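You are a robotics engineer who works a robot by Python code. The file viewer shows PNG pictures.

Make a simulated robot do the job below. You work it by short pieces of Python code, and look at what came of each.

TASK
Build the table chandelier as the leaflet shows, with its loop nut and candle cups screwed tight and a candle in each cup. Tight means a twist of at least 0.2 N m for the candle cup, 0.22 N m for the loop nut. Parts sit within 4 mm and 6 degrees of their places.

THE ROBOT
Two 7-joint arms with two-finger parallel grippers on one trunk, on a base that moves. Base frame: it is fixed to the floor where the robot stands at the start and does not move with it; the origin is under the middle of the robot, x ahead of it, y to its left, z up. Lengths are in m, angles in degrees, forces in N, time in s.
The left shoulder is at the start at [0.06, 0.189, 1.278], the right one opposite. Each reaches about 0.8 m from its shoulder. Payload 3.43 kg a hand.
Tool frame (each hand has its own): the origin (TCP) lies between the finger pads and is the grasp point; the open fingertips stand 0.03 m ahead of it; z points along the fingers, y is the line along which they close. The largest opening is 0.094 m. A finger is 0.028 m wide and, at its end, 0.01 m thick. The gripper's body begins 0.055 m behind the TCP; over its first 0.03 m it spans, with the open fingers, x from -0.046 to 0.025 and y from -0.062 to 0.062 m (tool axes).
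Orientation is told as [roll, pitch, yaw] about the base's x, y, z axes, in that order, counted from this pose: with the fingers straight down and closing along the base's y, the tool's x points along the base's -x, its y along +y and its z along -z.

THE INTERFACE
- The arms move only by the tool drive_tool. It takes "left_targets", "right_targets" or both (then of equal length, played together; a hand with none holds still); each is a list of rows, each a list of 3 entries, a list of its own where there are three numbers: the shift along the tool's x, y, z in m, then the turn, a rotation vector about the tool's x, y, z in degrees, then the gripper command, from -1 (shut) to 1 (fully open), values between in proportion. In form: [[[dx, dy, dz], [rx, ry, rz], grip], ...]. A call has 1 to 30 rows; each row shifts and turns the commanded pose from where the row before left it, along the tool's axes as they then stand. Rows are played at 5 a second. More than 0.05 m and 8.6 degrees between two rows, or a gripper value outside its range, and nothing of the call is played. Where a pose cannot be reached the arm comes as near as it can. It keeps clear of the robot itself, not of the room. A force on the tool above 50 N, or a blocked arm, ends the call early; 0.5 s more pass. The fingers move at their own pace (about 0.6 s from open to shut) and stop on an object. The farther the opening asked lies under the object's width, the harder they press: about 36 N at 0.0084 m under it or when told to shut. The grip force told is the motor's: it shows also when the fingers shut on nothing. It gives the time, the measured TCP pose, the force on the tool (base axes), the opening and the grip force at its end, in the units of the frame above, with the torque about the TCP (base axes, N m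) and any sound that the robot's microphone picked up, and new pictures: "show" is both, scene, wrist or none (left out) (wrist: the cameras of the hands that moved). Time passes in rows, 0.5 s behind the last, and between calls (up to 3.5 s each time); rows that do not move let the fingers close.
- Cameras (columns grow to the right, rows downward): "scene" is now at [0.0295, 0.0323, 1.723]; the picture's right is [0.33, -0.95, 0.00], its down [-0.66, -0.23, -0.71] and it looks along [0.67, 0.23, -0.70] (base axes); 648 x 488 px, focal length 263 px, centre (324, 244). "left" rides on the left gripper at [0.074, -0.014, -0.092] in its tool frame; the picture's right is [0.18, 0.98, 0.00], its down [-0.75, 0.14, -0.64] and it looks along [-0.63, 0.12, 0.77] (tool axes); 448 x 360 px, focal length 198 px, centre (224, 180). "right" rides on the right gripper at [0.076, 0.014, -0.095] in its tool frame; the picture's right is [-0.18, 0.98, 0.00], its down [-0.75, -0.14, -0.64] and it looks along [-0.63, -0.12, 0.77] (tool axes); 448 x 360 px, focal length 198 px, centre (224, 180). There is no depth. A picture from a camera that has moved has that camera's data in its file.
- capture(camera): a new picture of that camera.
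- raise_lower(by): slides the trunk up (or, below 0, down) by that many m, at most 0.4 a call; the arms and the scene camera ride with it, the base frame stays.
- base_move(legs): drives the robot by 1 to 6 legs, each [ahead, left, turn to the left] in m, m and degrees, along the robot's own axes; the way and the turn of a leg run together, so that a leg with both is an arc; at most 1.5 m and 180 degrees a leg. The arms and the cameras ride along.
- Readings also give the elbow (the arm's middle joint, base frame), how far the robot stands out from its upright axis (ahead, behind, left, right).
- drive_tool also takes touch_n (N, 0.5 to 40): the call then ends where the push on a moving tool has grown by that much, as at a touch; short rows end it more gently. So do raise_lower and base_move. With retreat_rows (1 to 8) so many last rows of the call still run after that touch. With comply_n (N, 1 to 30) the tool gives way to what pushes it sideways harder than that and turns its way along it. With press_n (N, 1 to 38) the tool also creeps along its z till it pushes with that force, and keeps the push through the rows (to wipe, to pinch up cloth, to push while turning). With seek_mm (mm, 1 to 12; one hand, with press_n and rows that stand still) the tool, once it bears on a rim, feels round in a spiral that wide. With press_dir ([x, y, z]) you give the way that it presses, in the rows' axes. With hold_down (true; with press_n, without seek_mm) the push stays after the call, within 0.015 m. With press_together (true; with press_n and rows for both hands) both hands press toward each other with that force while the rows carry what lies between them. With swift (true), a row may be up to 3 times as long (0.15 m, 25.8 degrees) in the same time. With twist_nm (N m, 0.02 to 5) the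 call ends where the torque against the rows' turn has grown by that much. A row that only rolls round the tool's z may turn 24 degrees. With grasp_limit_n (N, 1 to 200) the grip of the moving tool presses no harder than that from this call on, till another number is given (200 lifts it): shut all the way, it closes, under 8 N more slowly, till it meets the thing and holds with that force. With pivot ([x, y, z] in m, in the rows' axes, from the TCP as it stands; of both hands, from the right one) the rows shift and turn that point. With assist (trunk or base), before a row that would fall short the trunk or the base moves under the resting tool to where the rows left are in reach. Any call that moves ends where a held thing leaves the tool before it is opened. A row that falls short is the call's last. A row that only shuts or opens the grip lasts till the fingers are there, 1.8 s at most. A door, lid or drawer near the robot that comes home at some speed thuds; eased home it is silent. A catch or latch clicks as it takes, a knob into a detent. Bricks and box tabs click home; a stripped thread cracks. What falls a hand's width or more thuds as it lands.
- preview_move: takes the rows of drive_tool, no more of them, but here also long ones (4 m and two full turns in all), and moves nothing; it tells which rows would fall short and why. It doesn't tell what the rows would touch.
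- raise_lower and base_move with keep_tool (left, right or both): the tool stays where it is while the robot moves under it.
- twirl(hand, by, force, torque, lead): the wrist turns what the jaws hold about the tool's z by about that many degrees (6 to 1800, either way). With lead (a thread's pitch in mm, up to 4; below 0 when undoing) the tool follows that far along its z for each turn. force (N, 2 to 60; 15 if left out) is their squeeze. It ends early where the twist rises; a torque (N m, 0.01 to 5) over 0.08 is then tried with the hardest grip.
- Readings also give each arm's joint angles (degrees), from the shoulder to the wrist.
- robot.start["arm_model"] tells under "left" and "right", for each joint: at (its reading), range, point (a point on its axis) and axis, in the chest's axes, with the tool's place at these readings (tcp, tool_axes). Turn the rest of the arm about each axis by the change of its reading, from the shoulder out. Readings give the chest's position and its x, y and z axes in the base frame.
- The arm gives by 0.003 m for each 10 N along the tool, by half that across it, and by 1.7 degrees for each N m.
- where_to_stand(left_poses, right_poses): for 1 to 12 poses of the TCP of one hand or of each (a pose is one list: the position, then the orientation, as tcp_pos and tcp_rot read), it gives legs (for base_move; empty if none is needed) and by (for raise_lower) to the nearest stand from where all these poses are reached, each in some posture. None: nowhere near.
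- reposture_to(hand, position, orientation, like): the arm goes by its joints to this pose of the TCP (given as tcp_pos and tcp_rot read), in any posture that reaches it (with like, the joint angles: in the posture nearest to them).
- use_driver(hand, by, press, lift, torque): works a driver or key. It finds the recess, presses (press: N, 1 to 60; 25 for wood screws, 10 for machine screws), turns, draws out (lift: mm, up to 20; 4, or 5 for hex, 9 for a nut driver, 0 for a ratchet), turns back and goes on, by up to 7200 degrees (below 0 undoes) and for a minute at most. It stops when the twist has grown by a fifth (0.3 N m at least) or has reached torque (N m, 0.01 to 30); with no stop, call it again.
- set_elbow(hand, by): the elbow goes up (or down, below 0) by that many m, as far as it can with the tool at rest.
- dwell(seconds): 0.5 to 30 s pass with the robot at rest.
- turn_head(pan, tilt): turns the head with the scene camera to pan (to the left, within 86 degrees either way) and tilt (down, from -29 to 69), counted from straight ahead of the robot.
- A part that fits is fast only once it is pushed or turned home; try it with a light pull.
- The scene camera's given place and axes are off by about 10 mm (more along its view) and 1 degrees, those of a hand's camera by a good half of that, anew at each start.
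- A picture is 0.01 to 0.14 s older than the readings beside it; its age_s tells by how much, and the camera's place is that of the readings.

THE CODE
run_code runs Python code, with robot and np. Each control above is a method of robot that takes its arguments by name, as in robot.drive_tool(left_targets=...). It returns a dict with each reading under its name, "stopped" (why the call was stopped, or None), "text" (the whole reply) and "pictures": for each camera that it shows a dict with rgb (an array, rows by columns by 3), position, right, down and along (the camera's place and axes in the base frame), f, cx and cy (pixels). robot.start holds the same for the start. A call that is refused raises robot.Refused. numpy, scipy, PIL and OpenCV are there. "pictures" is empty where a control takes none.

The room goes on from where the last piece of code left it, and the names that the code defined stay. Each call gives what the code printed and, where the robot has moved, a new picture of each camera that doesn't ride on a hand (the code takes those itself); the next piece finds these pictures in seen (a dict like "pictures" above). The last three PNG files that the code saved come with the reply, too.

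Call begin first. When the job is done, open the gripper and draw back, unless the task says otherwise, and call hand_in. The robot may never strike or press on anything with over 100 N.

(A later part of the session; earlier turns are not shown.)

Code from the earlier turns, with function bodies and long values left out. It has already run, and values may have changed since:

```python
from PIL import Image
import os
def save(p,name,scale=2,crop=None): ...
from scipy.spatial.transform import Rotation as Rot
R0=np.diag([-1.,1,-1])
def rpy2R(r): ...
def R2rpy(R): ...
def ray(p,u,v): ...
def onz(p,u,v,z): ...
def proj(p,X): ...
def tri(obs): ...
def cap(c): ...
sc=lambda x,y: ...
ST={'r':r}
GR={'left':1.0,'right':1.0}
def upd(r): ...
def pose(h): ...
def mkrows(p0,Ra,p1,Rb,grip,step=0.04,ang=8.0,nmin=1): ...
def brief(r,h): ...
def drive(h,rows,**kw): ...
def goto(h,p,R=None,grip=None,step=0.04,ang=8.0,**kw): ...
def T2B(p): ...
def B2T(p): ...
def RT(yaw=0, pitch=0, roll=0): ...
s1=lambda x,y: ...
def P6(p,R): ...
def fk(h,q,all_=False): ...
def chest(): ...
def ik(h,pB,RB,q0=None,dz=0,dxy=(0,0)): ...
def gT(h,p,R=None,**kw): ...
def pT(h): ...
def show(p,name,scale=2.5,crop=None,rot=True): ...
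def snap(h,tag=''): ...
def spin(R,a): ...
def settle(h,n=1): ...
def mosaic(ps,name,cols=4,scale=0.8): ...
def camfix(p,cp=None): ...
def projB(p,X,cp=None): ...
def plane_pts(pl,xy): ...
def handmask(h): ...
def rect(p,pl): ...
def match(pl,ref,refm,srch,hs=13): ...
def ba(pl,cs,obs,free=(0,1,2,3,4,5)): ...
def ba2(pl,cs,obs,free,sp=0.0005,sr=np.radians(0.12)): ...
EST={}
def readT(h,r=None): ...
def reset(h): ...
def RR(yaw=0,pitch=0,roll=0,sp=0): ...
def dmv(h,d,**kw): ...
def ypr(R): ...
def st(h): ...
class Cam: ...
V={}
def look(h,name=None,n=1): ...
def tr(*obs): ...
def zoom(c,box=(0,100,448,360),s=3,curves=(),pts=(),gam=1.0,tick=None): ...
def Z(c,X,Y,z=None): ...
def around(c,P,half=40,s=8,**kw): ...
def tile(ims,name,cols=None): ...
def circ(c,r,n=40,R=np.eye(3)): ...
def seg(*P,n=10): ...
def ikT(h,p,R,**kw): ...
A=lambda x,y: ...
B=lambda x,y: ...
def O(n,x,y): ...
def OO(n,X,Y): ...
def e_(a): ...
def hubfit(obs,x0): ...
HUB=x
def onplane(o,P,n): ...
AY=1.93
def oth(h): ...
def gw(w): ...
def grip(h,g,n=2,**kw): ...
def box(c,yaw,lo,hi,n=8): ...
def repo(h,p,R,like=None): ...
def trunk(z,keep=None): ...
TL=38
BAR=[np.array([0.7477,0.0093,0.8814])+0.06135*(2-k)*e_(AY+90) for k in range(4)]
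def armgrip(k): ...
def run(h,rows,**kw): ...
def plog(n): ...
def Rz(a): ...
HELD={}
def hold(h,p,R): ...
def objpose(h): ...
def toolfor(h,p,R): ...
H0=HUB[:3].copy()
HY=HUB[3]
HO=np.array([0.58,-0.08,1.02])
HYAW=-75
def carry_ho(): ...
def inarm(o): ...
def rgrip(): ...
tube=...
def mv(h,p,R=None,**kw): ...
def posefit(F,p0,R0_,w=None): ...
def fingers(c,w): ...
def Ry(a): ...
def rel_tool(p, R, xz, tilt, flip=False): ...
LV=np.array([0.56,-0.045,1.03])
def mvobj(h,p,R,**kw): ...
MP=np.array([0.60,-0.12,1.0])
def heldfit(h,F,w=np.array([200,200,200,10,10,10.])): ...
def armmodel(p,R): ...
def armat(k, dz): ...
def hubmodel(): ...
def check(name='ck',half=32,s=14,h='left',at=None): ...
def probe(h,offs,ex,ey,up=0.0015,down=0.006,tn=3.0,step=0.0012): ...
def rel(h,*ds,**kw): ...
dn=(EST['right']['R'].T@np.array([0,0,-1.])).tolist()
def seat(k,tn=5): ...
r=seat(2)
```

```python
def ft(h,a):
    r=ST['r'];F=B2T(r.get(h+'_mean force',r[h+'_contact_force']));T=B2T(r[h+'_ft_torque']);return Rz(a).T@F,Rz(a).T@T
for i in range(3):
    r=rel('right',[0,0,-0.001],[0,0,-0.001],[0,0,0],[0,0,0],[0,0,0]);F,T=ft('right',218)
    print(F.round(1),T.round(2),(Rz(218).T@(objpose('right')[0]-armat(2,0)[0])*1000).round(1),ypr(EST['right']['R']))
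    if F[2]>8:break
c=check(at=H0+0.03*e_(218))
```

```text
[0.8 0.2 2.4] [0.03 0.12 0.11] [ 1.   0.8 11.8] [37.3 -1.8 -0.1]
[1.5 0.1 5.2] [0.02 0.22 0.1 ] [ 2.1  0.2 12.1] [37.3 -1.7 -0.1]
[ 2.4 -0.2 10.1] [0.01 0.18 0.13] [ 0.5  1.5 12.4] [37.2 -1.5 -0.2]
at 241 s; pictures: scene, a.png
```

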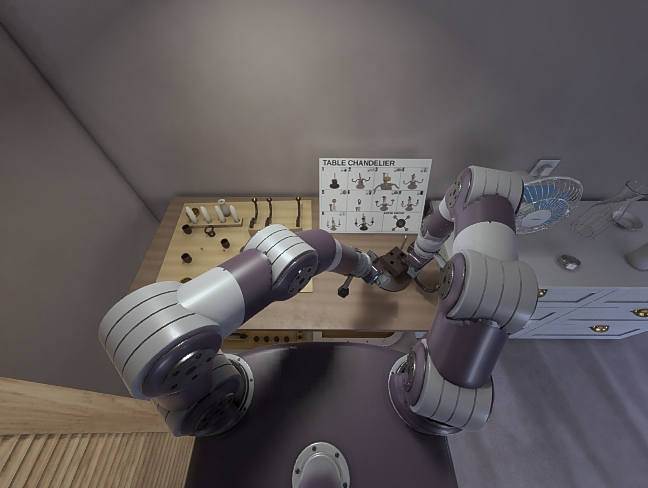

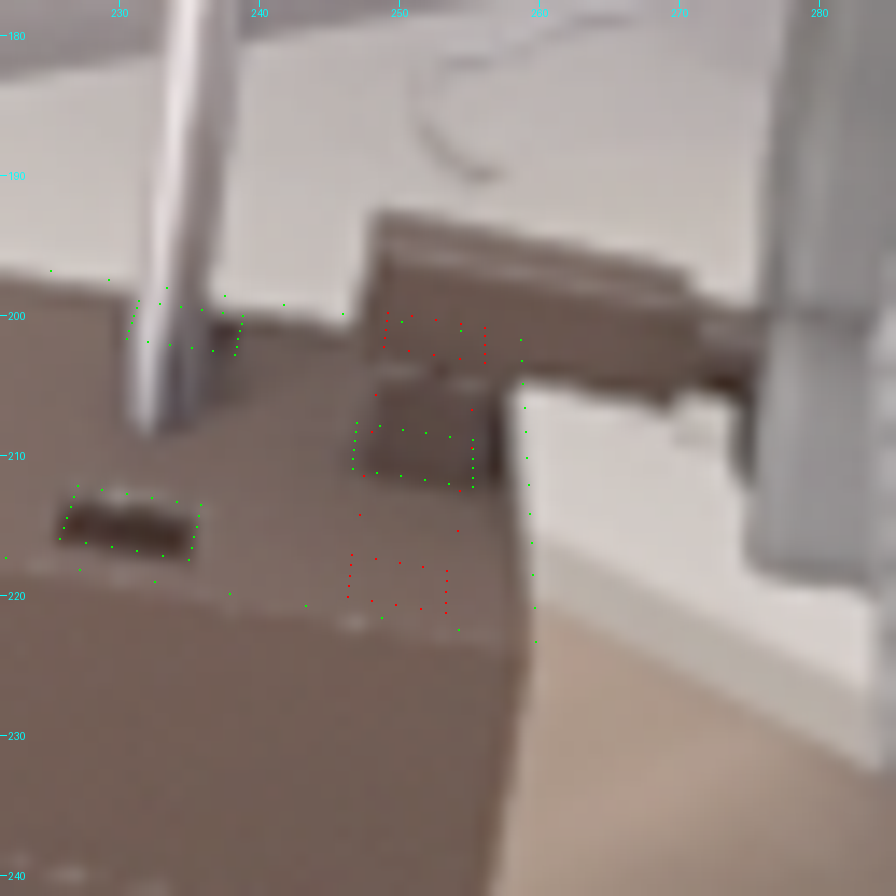

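```python
def turn_about(h,P,rv,d=(0,0,0),hold_=2,**kw):
    e=EST[h];Q=Rot.from_rotvec(rv,degrees=True).as_matrix();p=P+Q@(e['p']-P)+np.array(d)
    rows=mkrows(e['p'],e['R'],p,Q@e['R'],GR[h],0.002,0.7)+[[[0,0,0],[0,0,0],GR[h]]]*hold_
    return run(h,rows,**kw)
def wrench(k):
    a=HY+90*k;F,T=ft('right',a);p,R=objpose('right');dz=p[2]-armat(k,0)[0][2]
    m=p+R@np.array([0.0065,0,(-0.005-dz-0.0325)/2]);com=p+R@np.array([0.066,0,-0.018]);tcp=EST['right']['p'];Ra=Rz(a).T
    G=np.array([0,0,-2.1]);T=T-np.cross(Ra@(com-tcp),G);F=F-G;T=T+np.cross(Ra@(tcp-m),F)
    print('F',F.round(1),'M',T.round(2),'off',(Ra@(p-armat(k,0)[0])*1000).round(1),ypr(EST['right']['R']))
    return F,T,m,dz
F,T,m,dz=wrench(2)
r=rel('right',[0,0,0.002],[0,0,0.002],[0,0,0],[0,0,0]);F,T,m,dz=wrench(2)
r=turn_about('right',m,Rz(218)@np.array([0,-2.0,0.7]),hold_=3);F,T,m,dz=wrench(2)
for i in range(7):
    r=rel('right',[0,0,-0.001],[0,0,-0.001],[0,0,0],[0,0,0],[0,0,0]);F,T,m,dz=wrench(2)
    if F[2]>6:break
c=check(at=H0+0.03*e_(218))
```

```text
F [ 2.4 -0.2 12.2] M [ 0.01 -0.32  0.12] off [ 0.5  1.5 12.4] [37.2 -1.5 -0.2]
F [ 0.3 -0.   3.4] M [ 0.02 -0.16  0.13] off [ 0.6  0.8 12.3] [37.3 -1.9 -0.2]
F [ 0.3 -0.1 -0.1] M [0.01 0.05 0.02] off [-0.1  0.9 12.2] [37.8 -3.9 -0.2]
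F [-0.2 -0.2  0.3] M [ 0.03  0.03 -0.01] off [-0.4  1.   9.6] [37.8 -3.9 -0.2]
F [0.1 0.4 0.1] M [-0.03  0.03  0.05] off [-0.3  0.8  7.5] [37.8 -3.9 -0.2]
F [ 0.5 -0.4 -0.3] M [0.05 0.03 0.  ] off [-0.2  0.6  5.6] [37.8 -3.9 -0.2]
F [-0.3  0.3 -0.2] M [ 0.01 -0.03  0.  ] off [-0.2  0.6  3.6] [37.8 -3.9 -0.2]
F [0.2 0.3 0.1] M [-0.01  0.   -0.02] off [-0.   0.4  1.5] [37.8 -3.9 -0.2]
F [ 0.8 -0.2  0.5] M [ 0.02  0.01 -0.01] off [-0.1  0.3 -0.6] [37.8 -3.9 -0.2]
F [ 1.5 -0.3  4.7] M [ 0.03 -0.1  -0.02] off [-0.1  0.3 -2.2] [37.8 -3.8 -0.4]
at 251 s; pictures: scene, a.png
```

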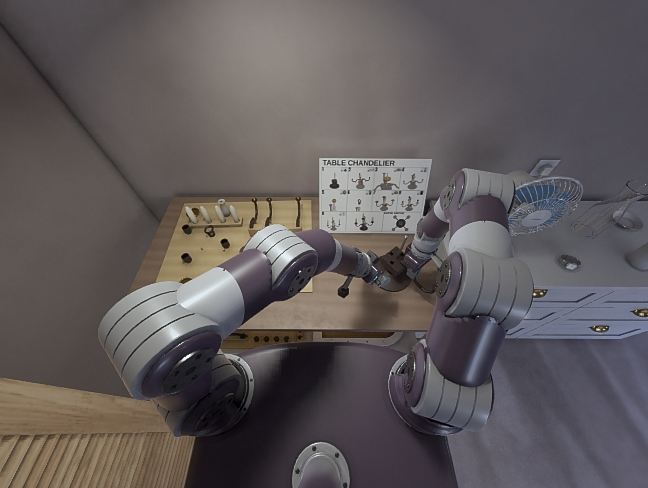

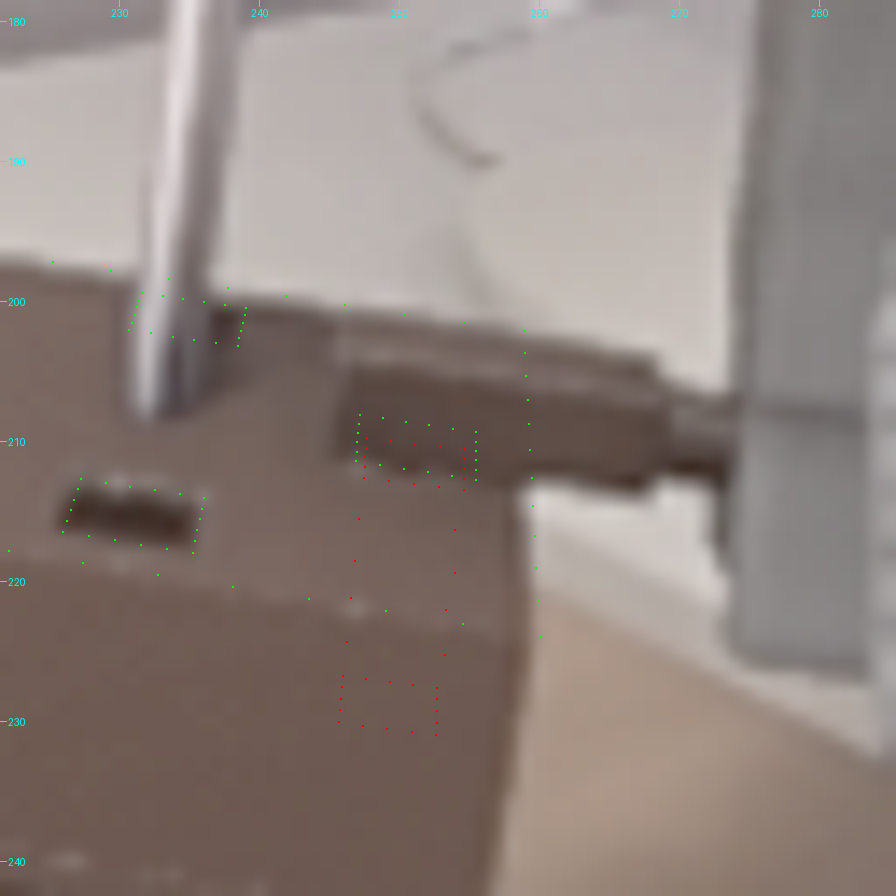

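```python
r=rel('right',[0,0,0.0008],[0,0,0])
r=grip('right',gw(0.035),3)
e=EST['right'];r=mv('right',e['p']+0.01*e_(218)+[0,0,0.06],RR(38),step=0.012);r=dmv('right',[0,0,0.10],hold=1)
c=look('left','ck',3);p,R=armat(2,0)
zoom(c,(180,140,400,300),6,gam=0.6,curves=hubmodel()+armmodel(p,R)+[p+tube@R.T]).save('a.png')
```

```text
at 256 s; pictures: scene, a.png
```

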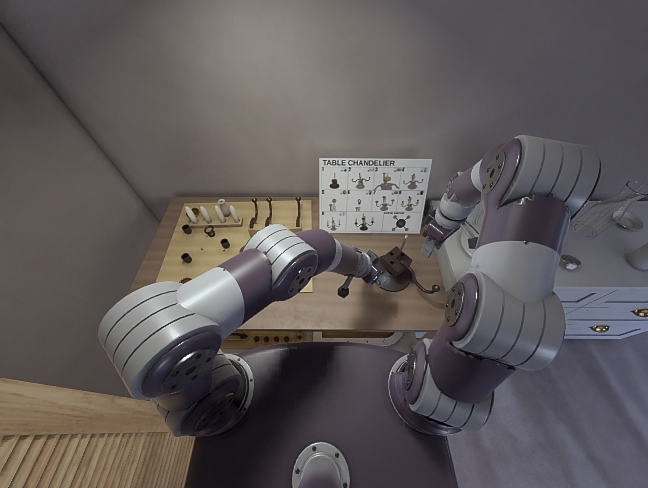

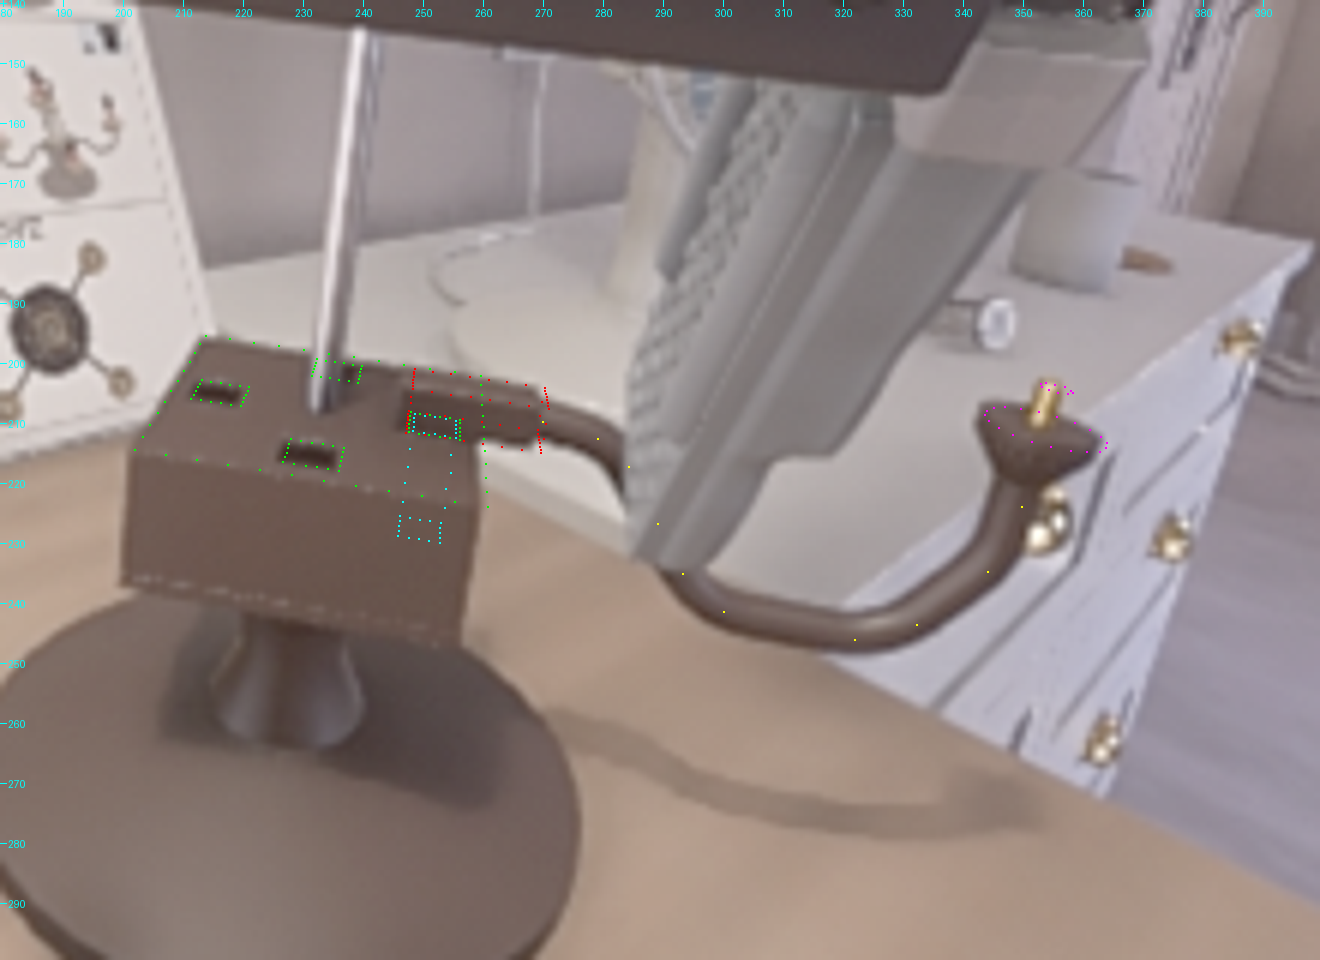

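```python
def left_to_rack(k):
    r=mv('left',[0.50,-0.22,1.10],RR(-45,28),grip=gw(0.035))
    r=mv('left',[0.62,-0.02,1.13],RR(-10,22));st('left')
    r=mv('right',[0.45,-0.42,1.19],RR(30));r=mv('right',[0.45,-0.32,1.19],RR(60));st('right')
    if abs(r['left_joint angles'][4])>60:
        q,e=ikT('left',[0.68,0.008,1.13],RR(AY,28),q0=[0,45,20,80,0,10,0]);r=repo('left',[0.68,0.008,1.13],RR(AY,28),q)
    r=trunk(1.17)
    g=armgrip(k)
    r=mv('left',g+[-0.03,0,0.10],RR(AY,30))
    r=mv('left',g+[-0.012,0,0.035],RR(AY,TL),hold=1)
    r=mv('left',g+[-0.003,0,0.008],RR(AY,TL),hold=1)
    r=mv('left',g,RR(AY,TL),step=0.003,touch_n=4,hold=1);st('left');print(g)
    c=look('left','pg',2)
    zoom(c,(150,140,310,280),6,gam=0.6,curves=[box(b,AY,(0,-0.0065,-0.005),(0.031,0.0065,0.006)) for b in BAR]).save('a.png')
def armgrip(k): return BAR[k]-0.001*e_(AY)+[0,0,0.0283]
left_to_rack(3)
```

```text
left p [ 0.6217 -0.0221  1.1324] ypr [-9.8 22.   0. ] F [-0.3 -0.8 -0.8] T [0.04 0.02 0.01] w 0.0348 ff 0.1 q [-6.9, 40.2, -13.4, 112.8, 3.4, 18.6, -5.9] 
SHORT right [-0.0026  0.0014  0.003 ]
right p [ 0.4506 -0.321   1.1867] ypr [59.6  0.1 -0.2] F [-0.5  0.5 -0.7] T [0.03 0.   0.  ] w 0.0353 ff 0.0 q [-3.1, -1.9, 24.7, 109.6, 0.1, 47.3, -56.7] 
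left p [ 0.7492 -0.0518  0.9095] ypr [ 2. 38.  0.] F [-0.6 -0.9 -0.2] T [ 0.02 -0.01  0.01] w 0.0348 ff 0.1 q [-11.3, 67.6, -6.2, 81.9, -93.5, 8.1, 104.0] 
[ 0.7488 -0.052   0.9097]
at 269 s; pictures: scene, a.png
```

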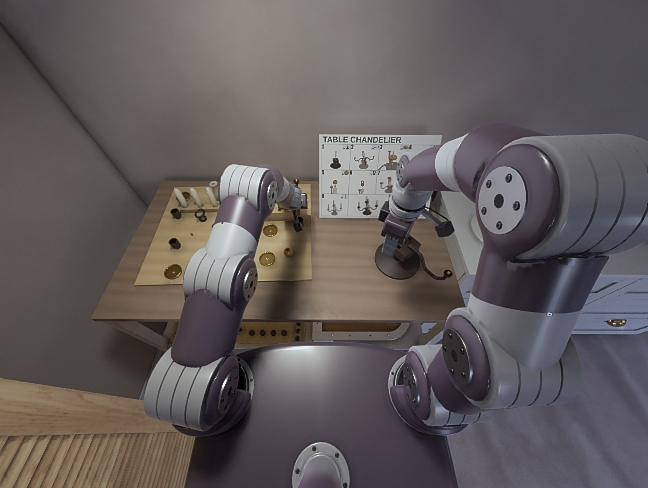

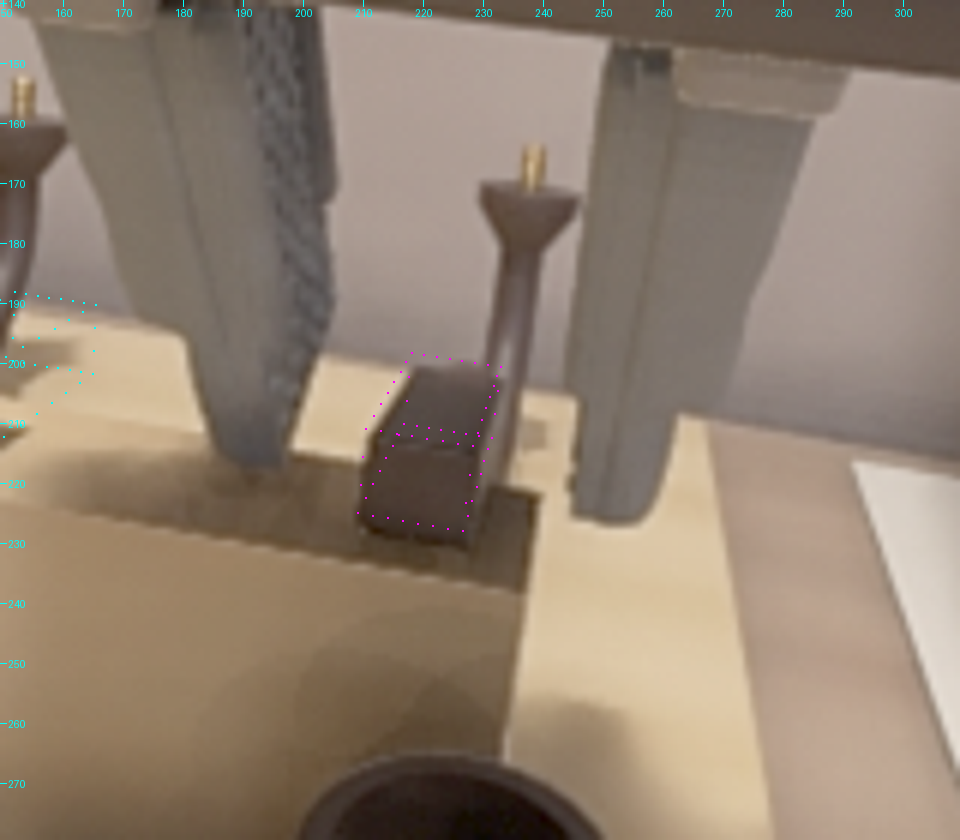

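```python
def pick_arm(k):
    r=grip('left',gw(0.02));r=grip('left',-1,3);st('left')
    assert 0.012<r['left_grip_width']<0.0142
    hold('left',BAR[k]-[0,0,0.001],Rz(AY))
    r=dmv('left',[0,0,0.045],step=0.004,touch_n=12,hold=1);st('left')
    assert not r['stopped']
    r=dmv('left',[0,0,0.06],step=0.02)
    carry_ho()
def right_take():
    r=trunk(1.26,'left');print(r['stopped'])
    r=mv('left',HO,RR(HYAW,TL),hold=1)
    r=mv('right',[0.53,-0.21,1.12],RR(105,0),grip=gw(0.035));st('right')
    g,Rg=rel_tool(*objpose('left'),(0.053,0.0115),0,True);a=ypr(objpose('left')[1]@R0)[0]
    r=mv('right',g+0.01*e_(a)+[0,0,0.05],Rg,step=0.02,hold=1)
    g,Rg=rel_tool(*objpose('left'),(0.053,0.0115),0,True)
    r=mv('right',g,Rg,step=0.008,touch_n=4,hold=1);st('right');st('left');print(g)
    c=look('right','s3',2);p,R=objpose('left')
    zoom(c,(170,110,320,360),4,gam=0.6,curves=armmodel(p,R)+[p+tube@R.T]).save('a.png')
pick_arm(3);right_take()
```

```text
left p [ 0.7498 -0.0519  0.9098] ypr [ 1.8 37.8  0.1] F [ 1.6 -0.3  1. ] T [ 0.05  0.03 -0.01] w 0.0132 ff 36.6 q [-11.3, 67.8, -6.8, 82.1, -91.8, 8.1, 102.3] 
STOP stopped in row 3 (left hand): the force on the tool changed by as much as was asked; the commanded pose now lies on the row's line, as far along as the tool got
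left p [ 0.75   -0.0513  0.9107] ypr [ 2.  37.7 -0. ] F [1.5 0.3 0.4] T [ 0.02  0.06 -0.01] w 0.0132 ff 36.5 q [-11.2, 67.5, -6.4, 82.0, -91.8, 8.0, 102.3] stopped in row 3 (left hand): the force on the tool changed by as much as was asked; the commanded pose now lies on the row's line, as far along as the tool got
Traceback (most recent call last):
  File "code59", line 20, in <module>
    pick_arm(3);right_take()
    ~~~~~~~~^^^
  File "code59", line 7, in pick_arm
    assert not r['stopped']
           ^^^^^^^^^^^^^^^^
AssertionError
at 272 s; pictures: scene
```

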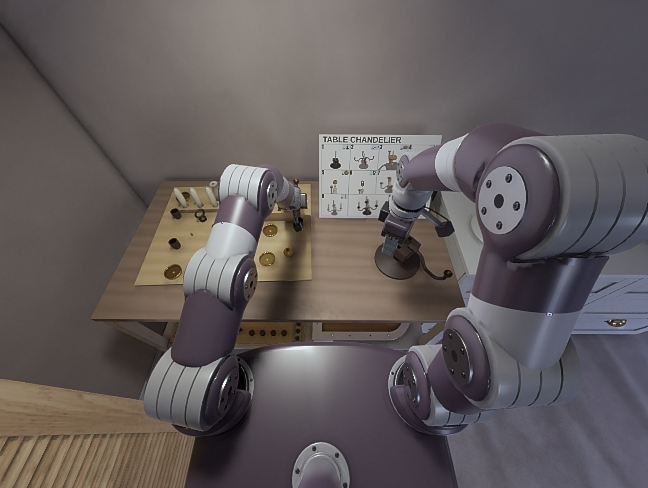

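```python
def wr(h,ztop,verbose=True):
    p,R=objpose(h);a=ypr(R@R0)[0];F,T=ft(h,a)
    zc=(ztop+p[2]-0.0325)/2
    m=p+R@np.array([0.0065,0,zc-p[2]]);com=p+R@np.array([0.066,0,-0.018]);tcp=EST[h]['p'];Ra=Rz(a).T
    G=np.array([0,0,-2.1]);T=T-np.cross(Ra@(com-tcp),G);F=F-G;T=T+np.cross(Ra@(tcp-m),F)
    dz=p[2]-0.005-ztop
    if verbose:print('F',F.round(1),'M',T.round(2),'dz',round(dz*1000,1),ypr(R@R0))
    return F,T,m,dz,a
def admit(h,ztop,sgn,done,nmax=25,stepz=0.002):
    for i in range(nmax):
        F,M,m,dz,a=wr(h,ztop)
        if done(F,M,dz):return True
        rv=np.where(np.abs(M)>0.06,np.clip(M*4.0,-0.8,0.8),0);rv[2]*=0.7
        d=np.where(np.abs(F)>0.8,np.clip(F*0.00015,-0.0006,0.0006),0)
        d[2]=sgn*(stepz if -sgn*F[2]<3 else (0.0007 if -sgn*F[2]<6 else -0.001))
        r=turn_about(h,m,Rz(a)@rv,Rz(a)@d,hold_=3)
        if r['stopped']:print(r['stopped']);return False
    return False
r=turn_about('left',wr('left',0.875)[2],Rz(AY)@np.array([0,-0.8,0]),[0,0,0.001],hold_=3)
ok=admit('left',0.875,+1,lambda F,M,dz:dz>0.012,stepz=0.003);print(ok)
```

```text
F [1.5 0.2 2.5] M [ 0.01  0.01 -0.01] dz 1.2 [ 2.1 -0.1 -0.1]
F [ 0.7 -0.4  1.5] M [0.04 0.04 0.03] dz 1.9 [ 1.9  0.7 -0.1]
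F [ 0.5 -0.7 -0.4] M [0.04 0.01 0.03] dz 5.1 [ 2.   0.7 -0.1]
F [ 1.2 -0.   0.3] M [ 0.01  0.03 -0.  ] dz 8.1 [ 2.   0.7 -0. ]
F [-0.1 -0.4  0.2] M [ 0.03  0.03 -0.01] dz 11.4 [ 1.9  0.6 -0. ]
F [ 0.4 -0.1  0.2] M [ 0.01  0.03 -0.02] dz 14.6 [ 1.9  0.6 -0. ]
True
at 278 s; pictures: scene
```

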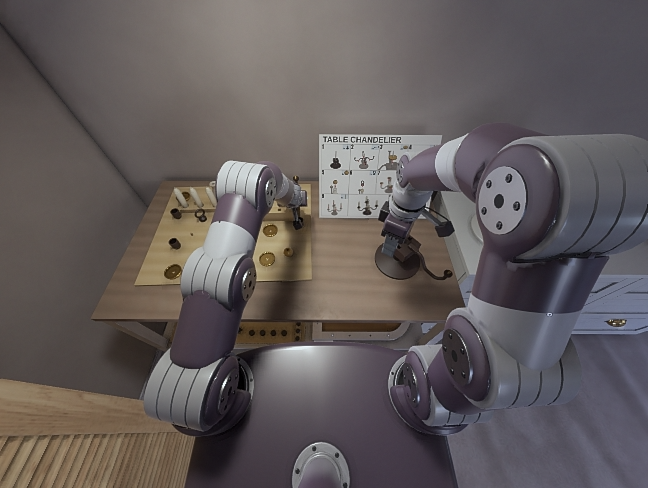

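```python
r=dmv('left',[0,0,0.025],step=0.004,touch_n=10,hold=1);st('left');assert not r['stopped']
r=dmv('left',[0,0,0.06],step=0.02);carry_ho();right_take()
```

```text
left p [ 0.749  -0.0516  0.9488] ypr [ 1.8 38.7  0.2] F [ 1.3  1.1 -2.5] T [-0.01  0.14 -0.02] w 0.0132 ff 35.8 q [-11.3, 63.0, -8.5, 86.4, -82.6, 8.3, 92.9] 
left p [0.701  0.0127 1.0601] ypr [-10.   22.3  -0.1] F [-0.8 -0.1 -2.4] T [ 0.05  0.09 -0.02] w 0.0132 ff 36.0 q [-1.6, 50.3, -14.5, 89.7, 6.1, 32.4, -12.9] 
left p [ 0.6104 -0.0519  1.0395] ypr [-59.9  24.8  -0.2] F [ 0.8 -0.7 -2. ] T [0.11 0.09 0.04] w 0.0132 ff 36.1 q [-2.3, 41.3, -8.7, 105.1, 38.5, 34.7, -88.3] 
left p [ 0.5822 -0.0786  1.02  ] ypr [-75.1  38.2   0.4] F [-0.8  0.4 -1.3] T [0.15 0.02 0.02] w 0.0132 ff 36.0 q [0.5, 41.8, -3.5, 109.0, 64.2, 41.5, -128.8] 
None
right p [ 0.5283 -0.211   1.1208] ypr [105.1   0.2   0.1] F [0.3 0.4 0.1] T [0.02 0.01 0.01] w 0.0353 ff 0.1 q [-17.9, 24.4, 17.4, 94.8, 0.2, 43.5, -87.3] 
right p [ 0.5936 -0.1338  1.0004] ypr [104.9  -0.2  -0.1] F [ 0.3 -0.1 -0.4] T [ 0.04 -0.03  0.02] w 0.0353 ff 0.0 q [-24.3, 53.3, 14.8, 69.1, -0.4, 42.5, -80.3] 
left p [ 0.5797 -0.0803  1.0195] ypr [-75.   38.1   0. ] F [-0.  -0.2 -2.4] T [ 0.14  0.06 -0.01] w 0.0132 ff 36.3 q [0.2, 53.4, -0.4, 105.7, 77.2, 37.7, -145.3] 
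[ 0.5934 -0.1317  1.0019]
at 297 s; pictures: scene, a.png
```

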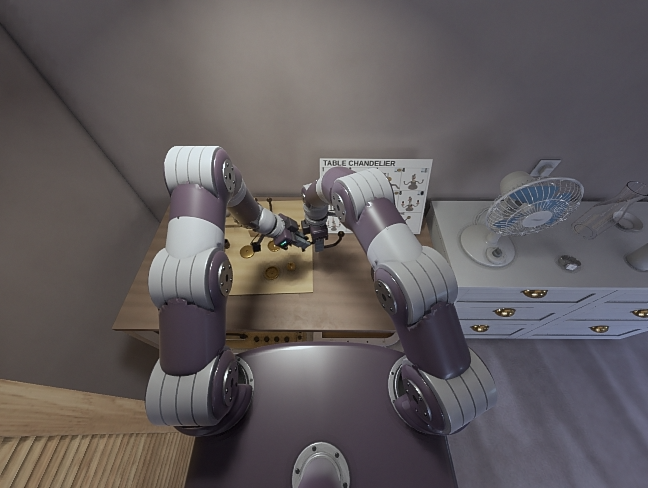

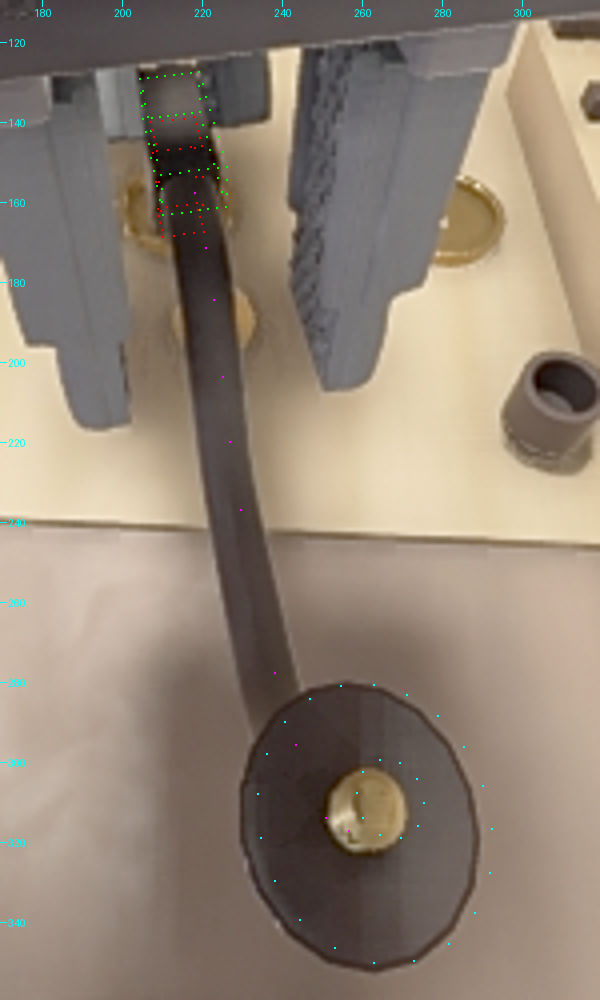

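```python
def handover(dy=0,dz=0):
    if dy or dz: r=run('right',[[[0,dy,-dz],[0,0,0],GR['right']],[[0,0,0],[0,0,0],GR['right']]])
    r=grip('right',gw(0.018));r=grip('right',-1,3);st('right');st('left')
    assert 0.008<r['right_grip_width']<0.0118
    hold('right',*objpose('left'))
    r=grip('left',gw(0.035),3)
    e=EST['left'];r=mv('left',e['p']-0.04*e['R'][:,2],step=0.02)
    r=mv('left',LV+[0,0,0.01],RR(-60,42),grip=gw(0.094),step=0.02,hold=1);st('left')
    r=mvobj('right',MP,Rz(-62),step=0.02,ang=5,hold=2)
    cr=look('right','ha',2);cr.hp=(cr.tcp,cr.R)
    c1=look('left','m1',3);c1.hp=(EST['right']['p'].copy(),EST['right']['R'].copy());p,R=objpose('right');i1=around(c1,p+R@[0.007,0,-0.015],25,14,gam=0.6,curves=armmodel(p,R))
    i3=around(cr,p+R@[0.137,0,0.0255],50,7,gam=0.6,curves=armmodel(p,R))
    r=mvobj('right',MP+[0,-0.01,0],Rz(-150),step=0.02,ang=6,hold=2);st('right')
    c2=look('left','m2',3);c2.hp=(EST['right']['p'].copy(),EST['right']['R'].copy());p,R=objpose('right')
    i4=around(c2,p+R@[0.137,0,0.016],25,14,gam=0.6,curves=armmodel(p,R));c2.z4=c2.z
    i2=around(c2,p+R@[0.007,0,-0.015],25,14,gam=0.6,curves=armmodel(p,R))
    tile([i1,i2,i3,i4],'a.png',2)
handover(0.0008,0.0012)
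```

```text
right p [ 0.5937 -0.1334  1.0015] ypr [105.4  -0.4  -0.1] F [0.  1.2 1. ] T [-0.02 -0.03 -0.05] w 0.0104 ff 35.5 q [-24.4, 53.1, 14.8, 69.3, -0.4, 42.7, -80.7] 
left p [ 0.5796 -0.0801  1.0193] ypr [-75.   38.1   0. ] F [-0.2 -0.7 -1.6] T [0.16 0.06 0.  ] w 0.0132 ff 36.6 q [0.2, 53.4, -0.4, 105.7, 77.3, 37.6, -145.4] 
left p [ 0.5604 -0.045   1.0402] ypr [-59.9  42.    0.3] F [0.  1.7 0.6] T [-0.05 -0.02 -0.02] w 0.0937 ff 0.0 q [5.3, 44.1, 6.2, 116.0, 99.5, 37.9, -160.1] 
right p [ 0.5525 -0.1573  1.0119] ypr [30.6 -0.2 -0.2] F [-1.2  1.5 -2.5] T [ 0.01 -0.05  0.06] w 0.0104 ff 36.1 q [-23.7, 42.4, 20.8, 81.1, -0.5, 35.7, -6.5]
at 307 s; pictures: scene, a.png
```

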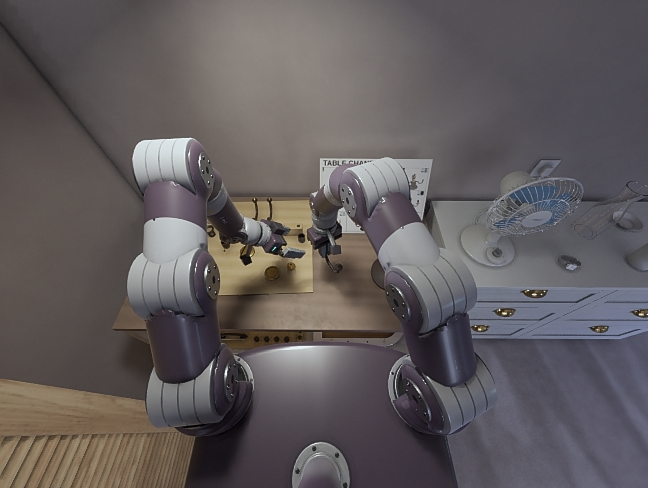

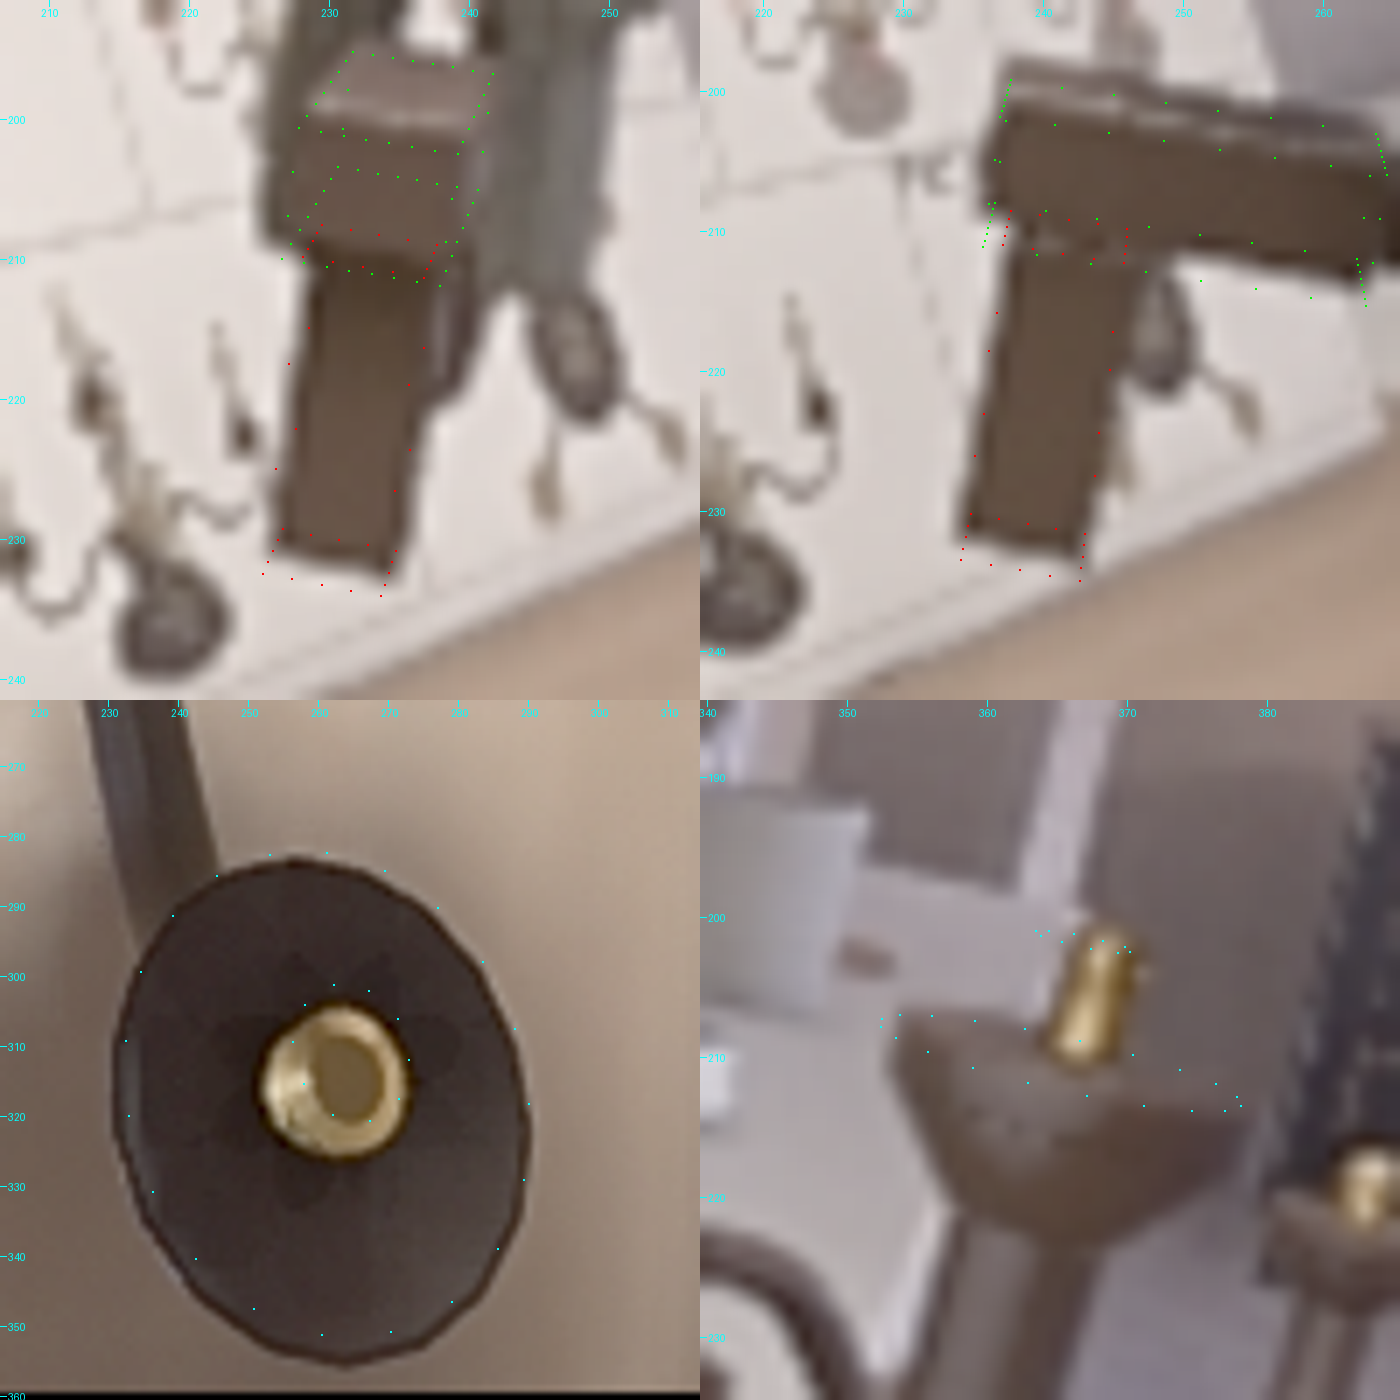

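```python
def fitarm(a,b,c,d,e,f,g,h):
    c1,c2,cr=V['m1'],V['m2'],V['ha'];m=lambda q:(q[0]%700,q[1]%700)
    F=[(Z(c1,*m(a)),[0.0015,0.005,-0.0325]),(Z(c1,*m(b)),[0.0015,-0.005,-0.0325]),(Z(c2,*m(c)),[0.0015,-0.005,-0.0325]),(Z(c2,*m(d)),[0.0115,-0.005,-0.0325]),
       (Z(c2,*m(e),c2.z4),[0.137,0,0.0255]),(Z(c2,*m(f),c2.z4),[0.137,0,0.016]),(Z(cr,*m(g)),[0.137,0,0.0255]),(Z(cr,*m(h)),[0.137,0,0.016])]
    heldfit('right',F,np.array([200,400,200,40,10,60.]));print(HELD['right'][0],ypr(HELD['right'][1].T))
fitarm((270,553),(390,578),(955,545),(1080,563),(1112,930),(1072,1064),(348,1078),(322,1108))
def armat(k,dz,pitch=1.0):
    a=HY+90*k;R=Rz(a)@Ry(-pitch);return H0+HUB[4]*e_(a)+[0,0,dz]-R@np.array([0.0065,0,-0.005]),R
r=mv('left',[0.56,0.0,1.06],RR(-50,30))
r=mvobj('right',[0.56,-0.25,1.11],Rz(-120),step=0.025);st('right')
p,R=armat(3,0.185);r=mvobj('right',p+0.01*R[:,0],R,step=0.025,ang=6);st('right')
p,R=armat(3,0.05);r=mvobj('right',p+0.006*R[:,0],R,step=0.02);st('right')
def lview(az,dist=0.135,dz=0.075,pitch=33,via=True):
    P=H0+dist*e_(az)+[0,0,dz]
    if via:mv('left',P+0.05*e_(az)+[0,0,0.05],RR(az-180,pitch-5),grip=1)
    mv('left',P,RR(az-180,pitch),hold=1);st('left')
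lview(105)
r=mvobj('right',*armat(3,0.0305),step=0.006,hold=2,touch_n=3);st('right')
c=check('ck1',25,16);os.rename('a.png','b.png')
lview(148,via=False)
c=check('ck2',25,16)
tile([Image.open('b.png'),Image.open('a.png')],'c.png');os.remove('a.png');os.remove('b.png')
```

```text
fit [ 1.  -0.4  1.7] [-0.1  0.6 -0.1] [ 0.1 -0.1 -0.  -0.3  1.2 -0.1  0.8  0.2 -0.4  0.8  0.4 -0.2  0.   0.7 -0.1 -1.3]
[-0.054   0.0001  0.0095] [-179.5   -0.7   -0.3]
right p [ 0.533  -0.2963  1.1208] ypr [60.2 -1.1 -0.2] F [-0.3 -0.1 -2.3] T [ 0.02 -0.    0.01] w 0.0104 ff 35.5 q [-6.4, 21.4, 19.9, 96.4, -1.2, 42.7, -53.1] 
right p [ 0.6157 -0.4768  1.1242] ypr [128.4  -1.5  -0.4] F [-1.3 -0.1 -2.5] T [0.03 0.   0.01] w 0.0104 ff 35.8 q [15.9, 39.5, 11.8, 73.1, -0.8, 53.9, -143.9] 
right p [ 0.6136 -0.4738  0.9903] ypr [128.4  -1.6  -0.4] F [ 0.1  0.5 -2.1] T [-0.02  0.05 -0.02] w 0.0104 ff 35.6 q [15.7, 51.7, 18.0, 70.0, -1.1, 38.7, -143.3] 
left p [ 0.5278 -0.2801  0.9987] ypr [-75.1  32.6   0.2] F [ 0.1 -0.5  0.5] T [-0.02  0.01 -0.02] w 0.0937 ff 0.1 q [-30.6, 52.5, 6.2, 98.7, 95.7, 22.2, -135.7] 
right p [ 0.6106 -0.469   0.9716] ypr [128.4  -1.5  -0.4] F [ 0.2 -0.3 -2.5] T [0.1  0.03 0.  ] w 0.0104 ff 36.3 q [15.1, 52.9, 19.2, 70.1, -1.2, 36.1, -142.6] 
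left p [ 0.452  -0.3397  1.0009] ypr [-31.9  33.2   0. ] F [-1.  -1.  -0.3] T [-0.02  0.03 -0.07] w 0.0937 ff 0.0 q [-55.8, 19.7, 58.2, 70.7, 92.5, -12.8, -72.2]
at 323 s; pictures: scene, c.png
```

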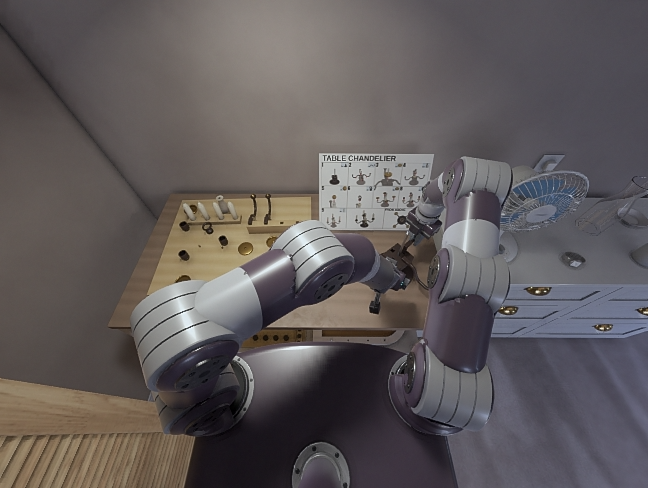

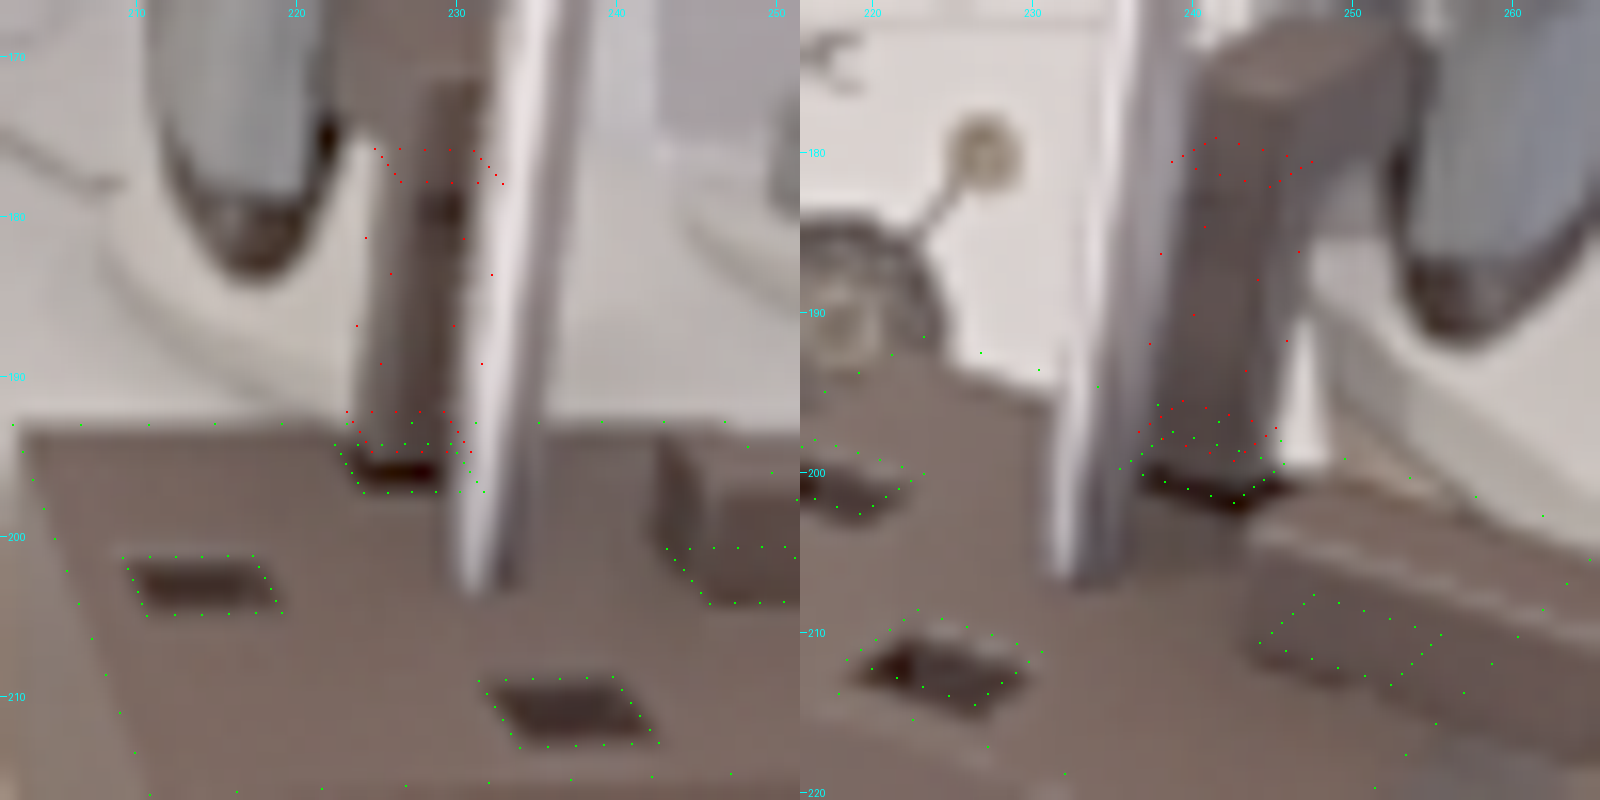

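```python
def insert(k):
    r=rel('right',*[[0,0,-0.0012]]*7,[0,0,0],touch_n=3);print(r['stopped'],wr('right',H0[2])[3])
    if r['stopped']:
        dn=(EST['right']['R'].T@np.array([0,0,-1.])).tolist();R_before=EST['right']['R'].copy()
        r=rel('right',[0,0,0],[0,0,0],press_n=3,seek_mm=2.5,press_dir=dn);print(r['stopped'],r.get('the right tool went since the first touch'))
        F,M,m,dz,a=wr('right',H0[2])
        if dz>0.025:return False
        rv=Rot.from_matrix(R_before@EST['right']['R'].T).as_rotvec(degrees=True)
        turn_about('right',m,rv+Rz(a)@np.array([0,-0.7,0]),[0,0,0.001],hold_=3)
    else: r=rel('right',[0,0,0],[0,0,0],[0,0,0])
    return admit('right',H0[2],-1,lambda F,M,dz:dz<0.001 and F[2]>4,nmax=25)
ok=insert(3);print(ok)
c=check('ck2',25,16,at=H0+0.03*e_(308))
```

```text
F [ 0.5  0.4 -0.5] M [-0.02  0.05  0.02] dz 27.1 [-52.1   0.9   0.1]
stopped in row 7 (right hand): the force on the tool changed by as much as was asked; the commanded pose now lies on the row's line, as far along as the tool got 0.027076800992343886
stopped in row 2 (right hand): it sank and bears again, or is held from two sides; the commanded pose is now the measured one [0.0005, 0.0001, -0.0003]
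F [ 0.5 -0.3  2. ] M [ 0.03 -0.16 -0.07] dz 0.6 [-52.1   0.3  -0.3]
F [-0.2 -0.1  0. ] M [0.02 0.02 0.04] dz 1.7 [-52.1   1.2   0.2]
F [-1.3  0.5  2.3] M [-0.04  0.03 -0.02] dz -0.0 [-52.3   1.1   0.2]
F [-0.2 -0.6  6.9] M [-0.04 -0.09  0.01] dz -1.6 [-52.1   1.1   0.2]
True
at 342 s; pictures: scene, a.png
```

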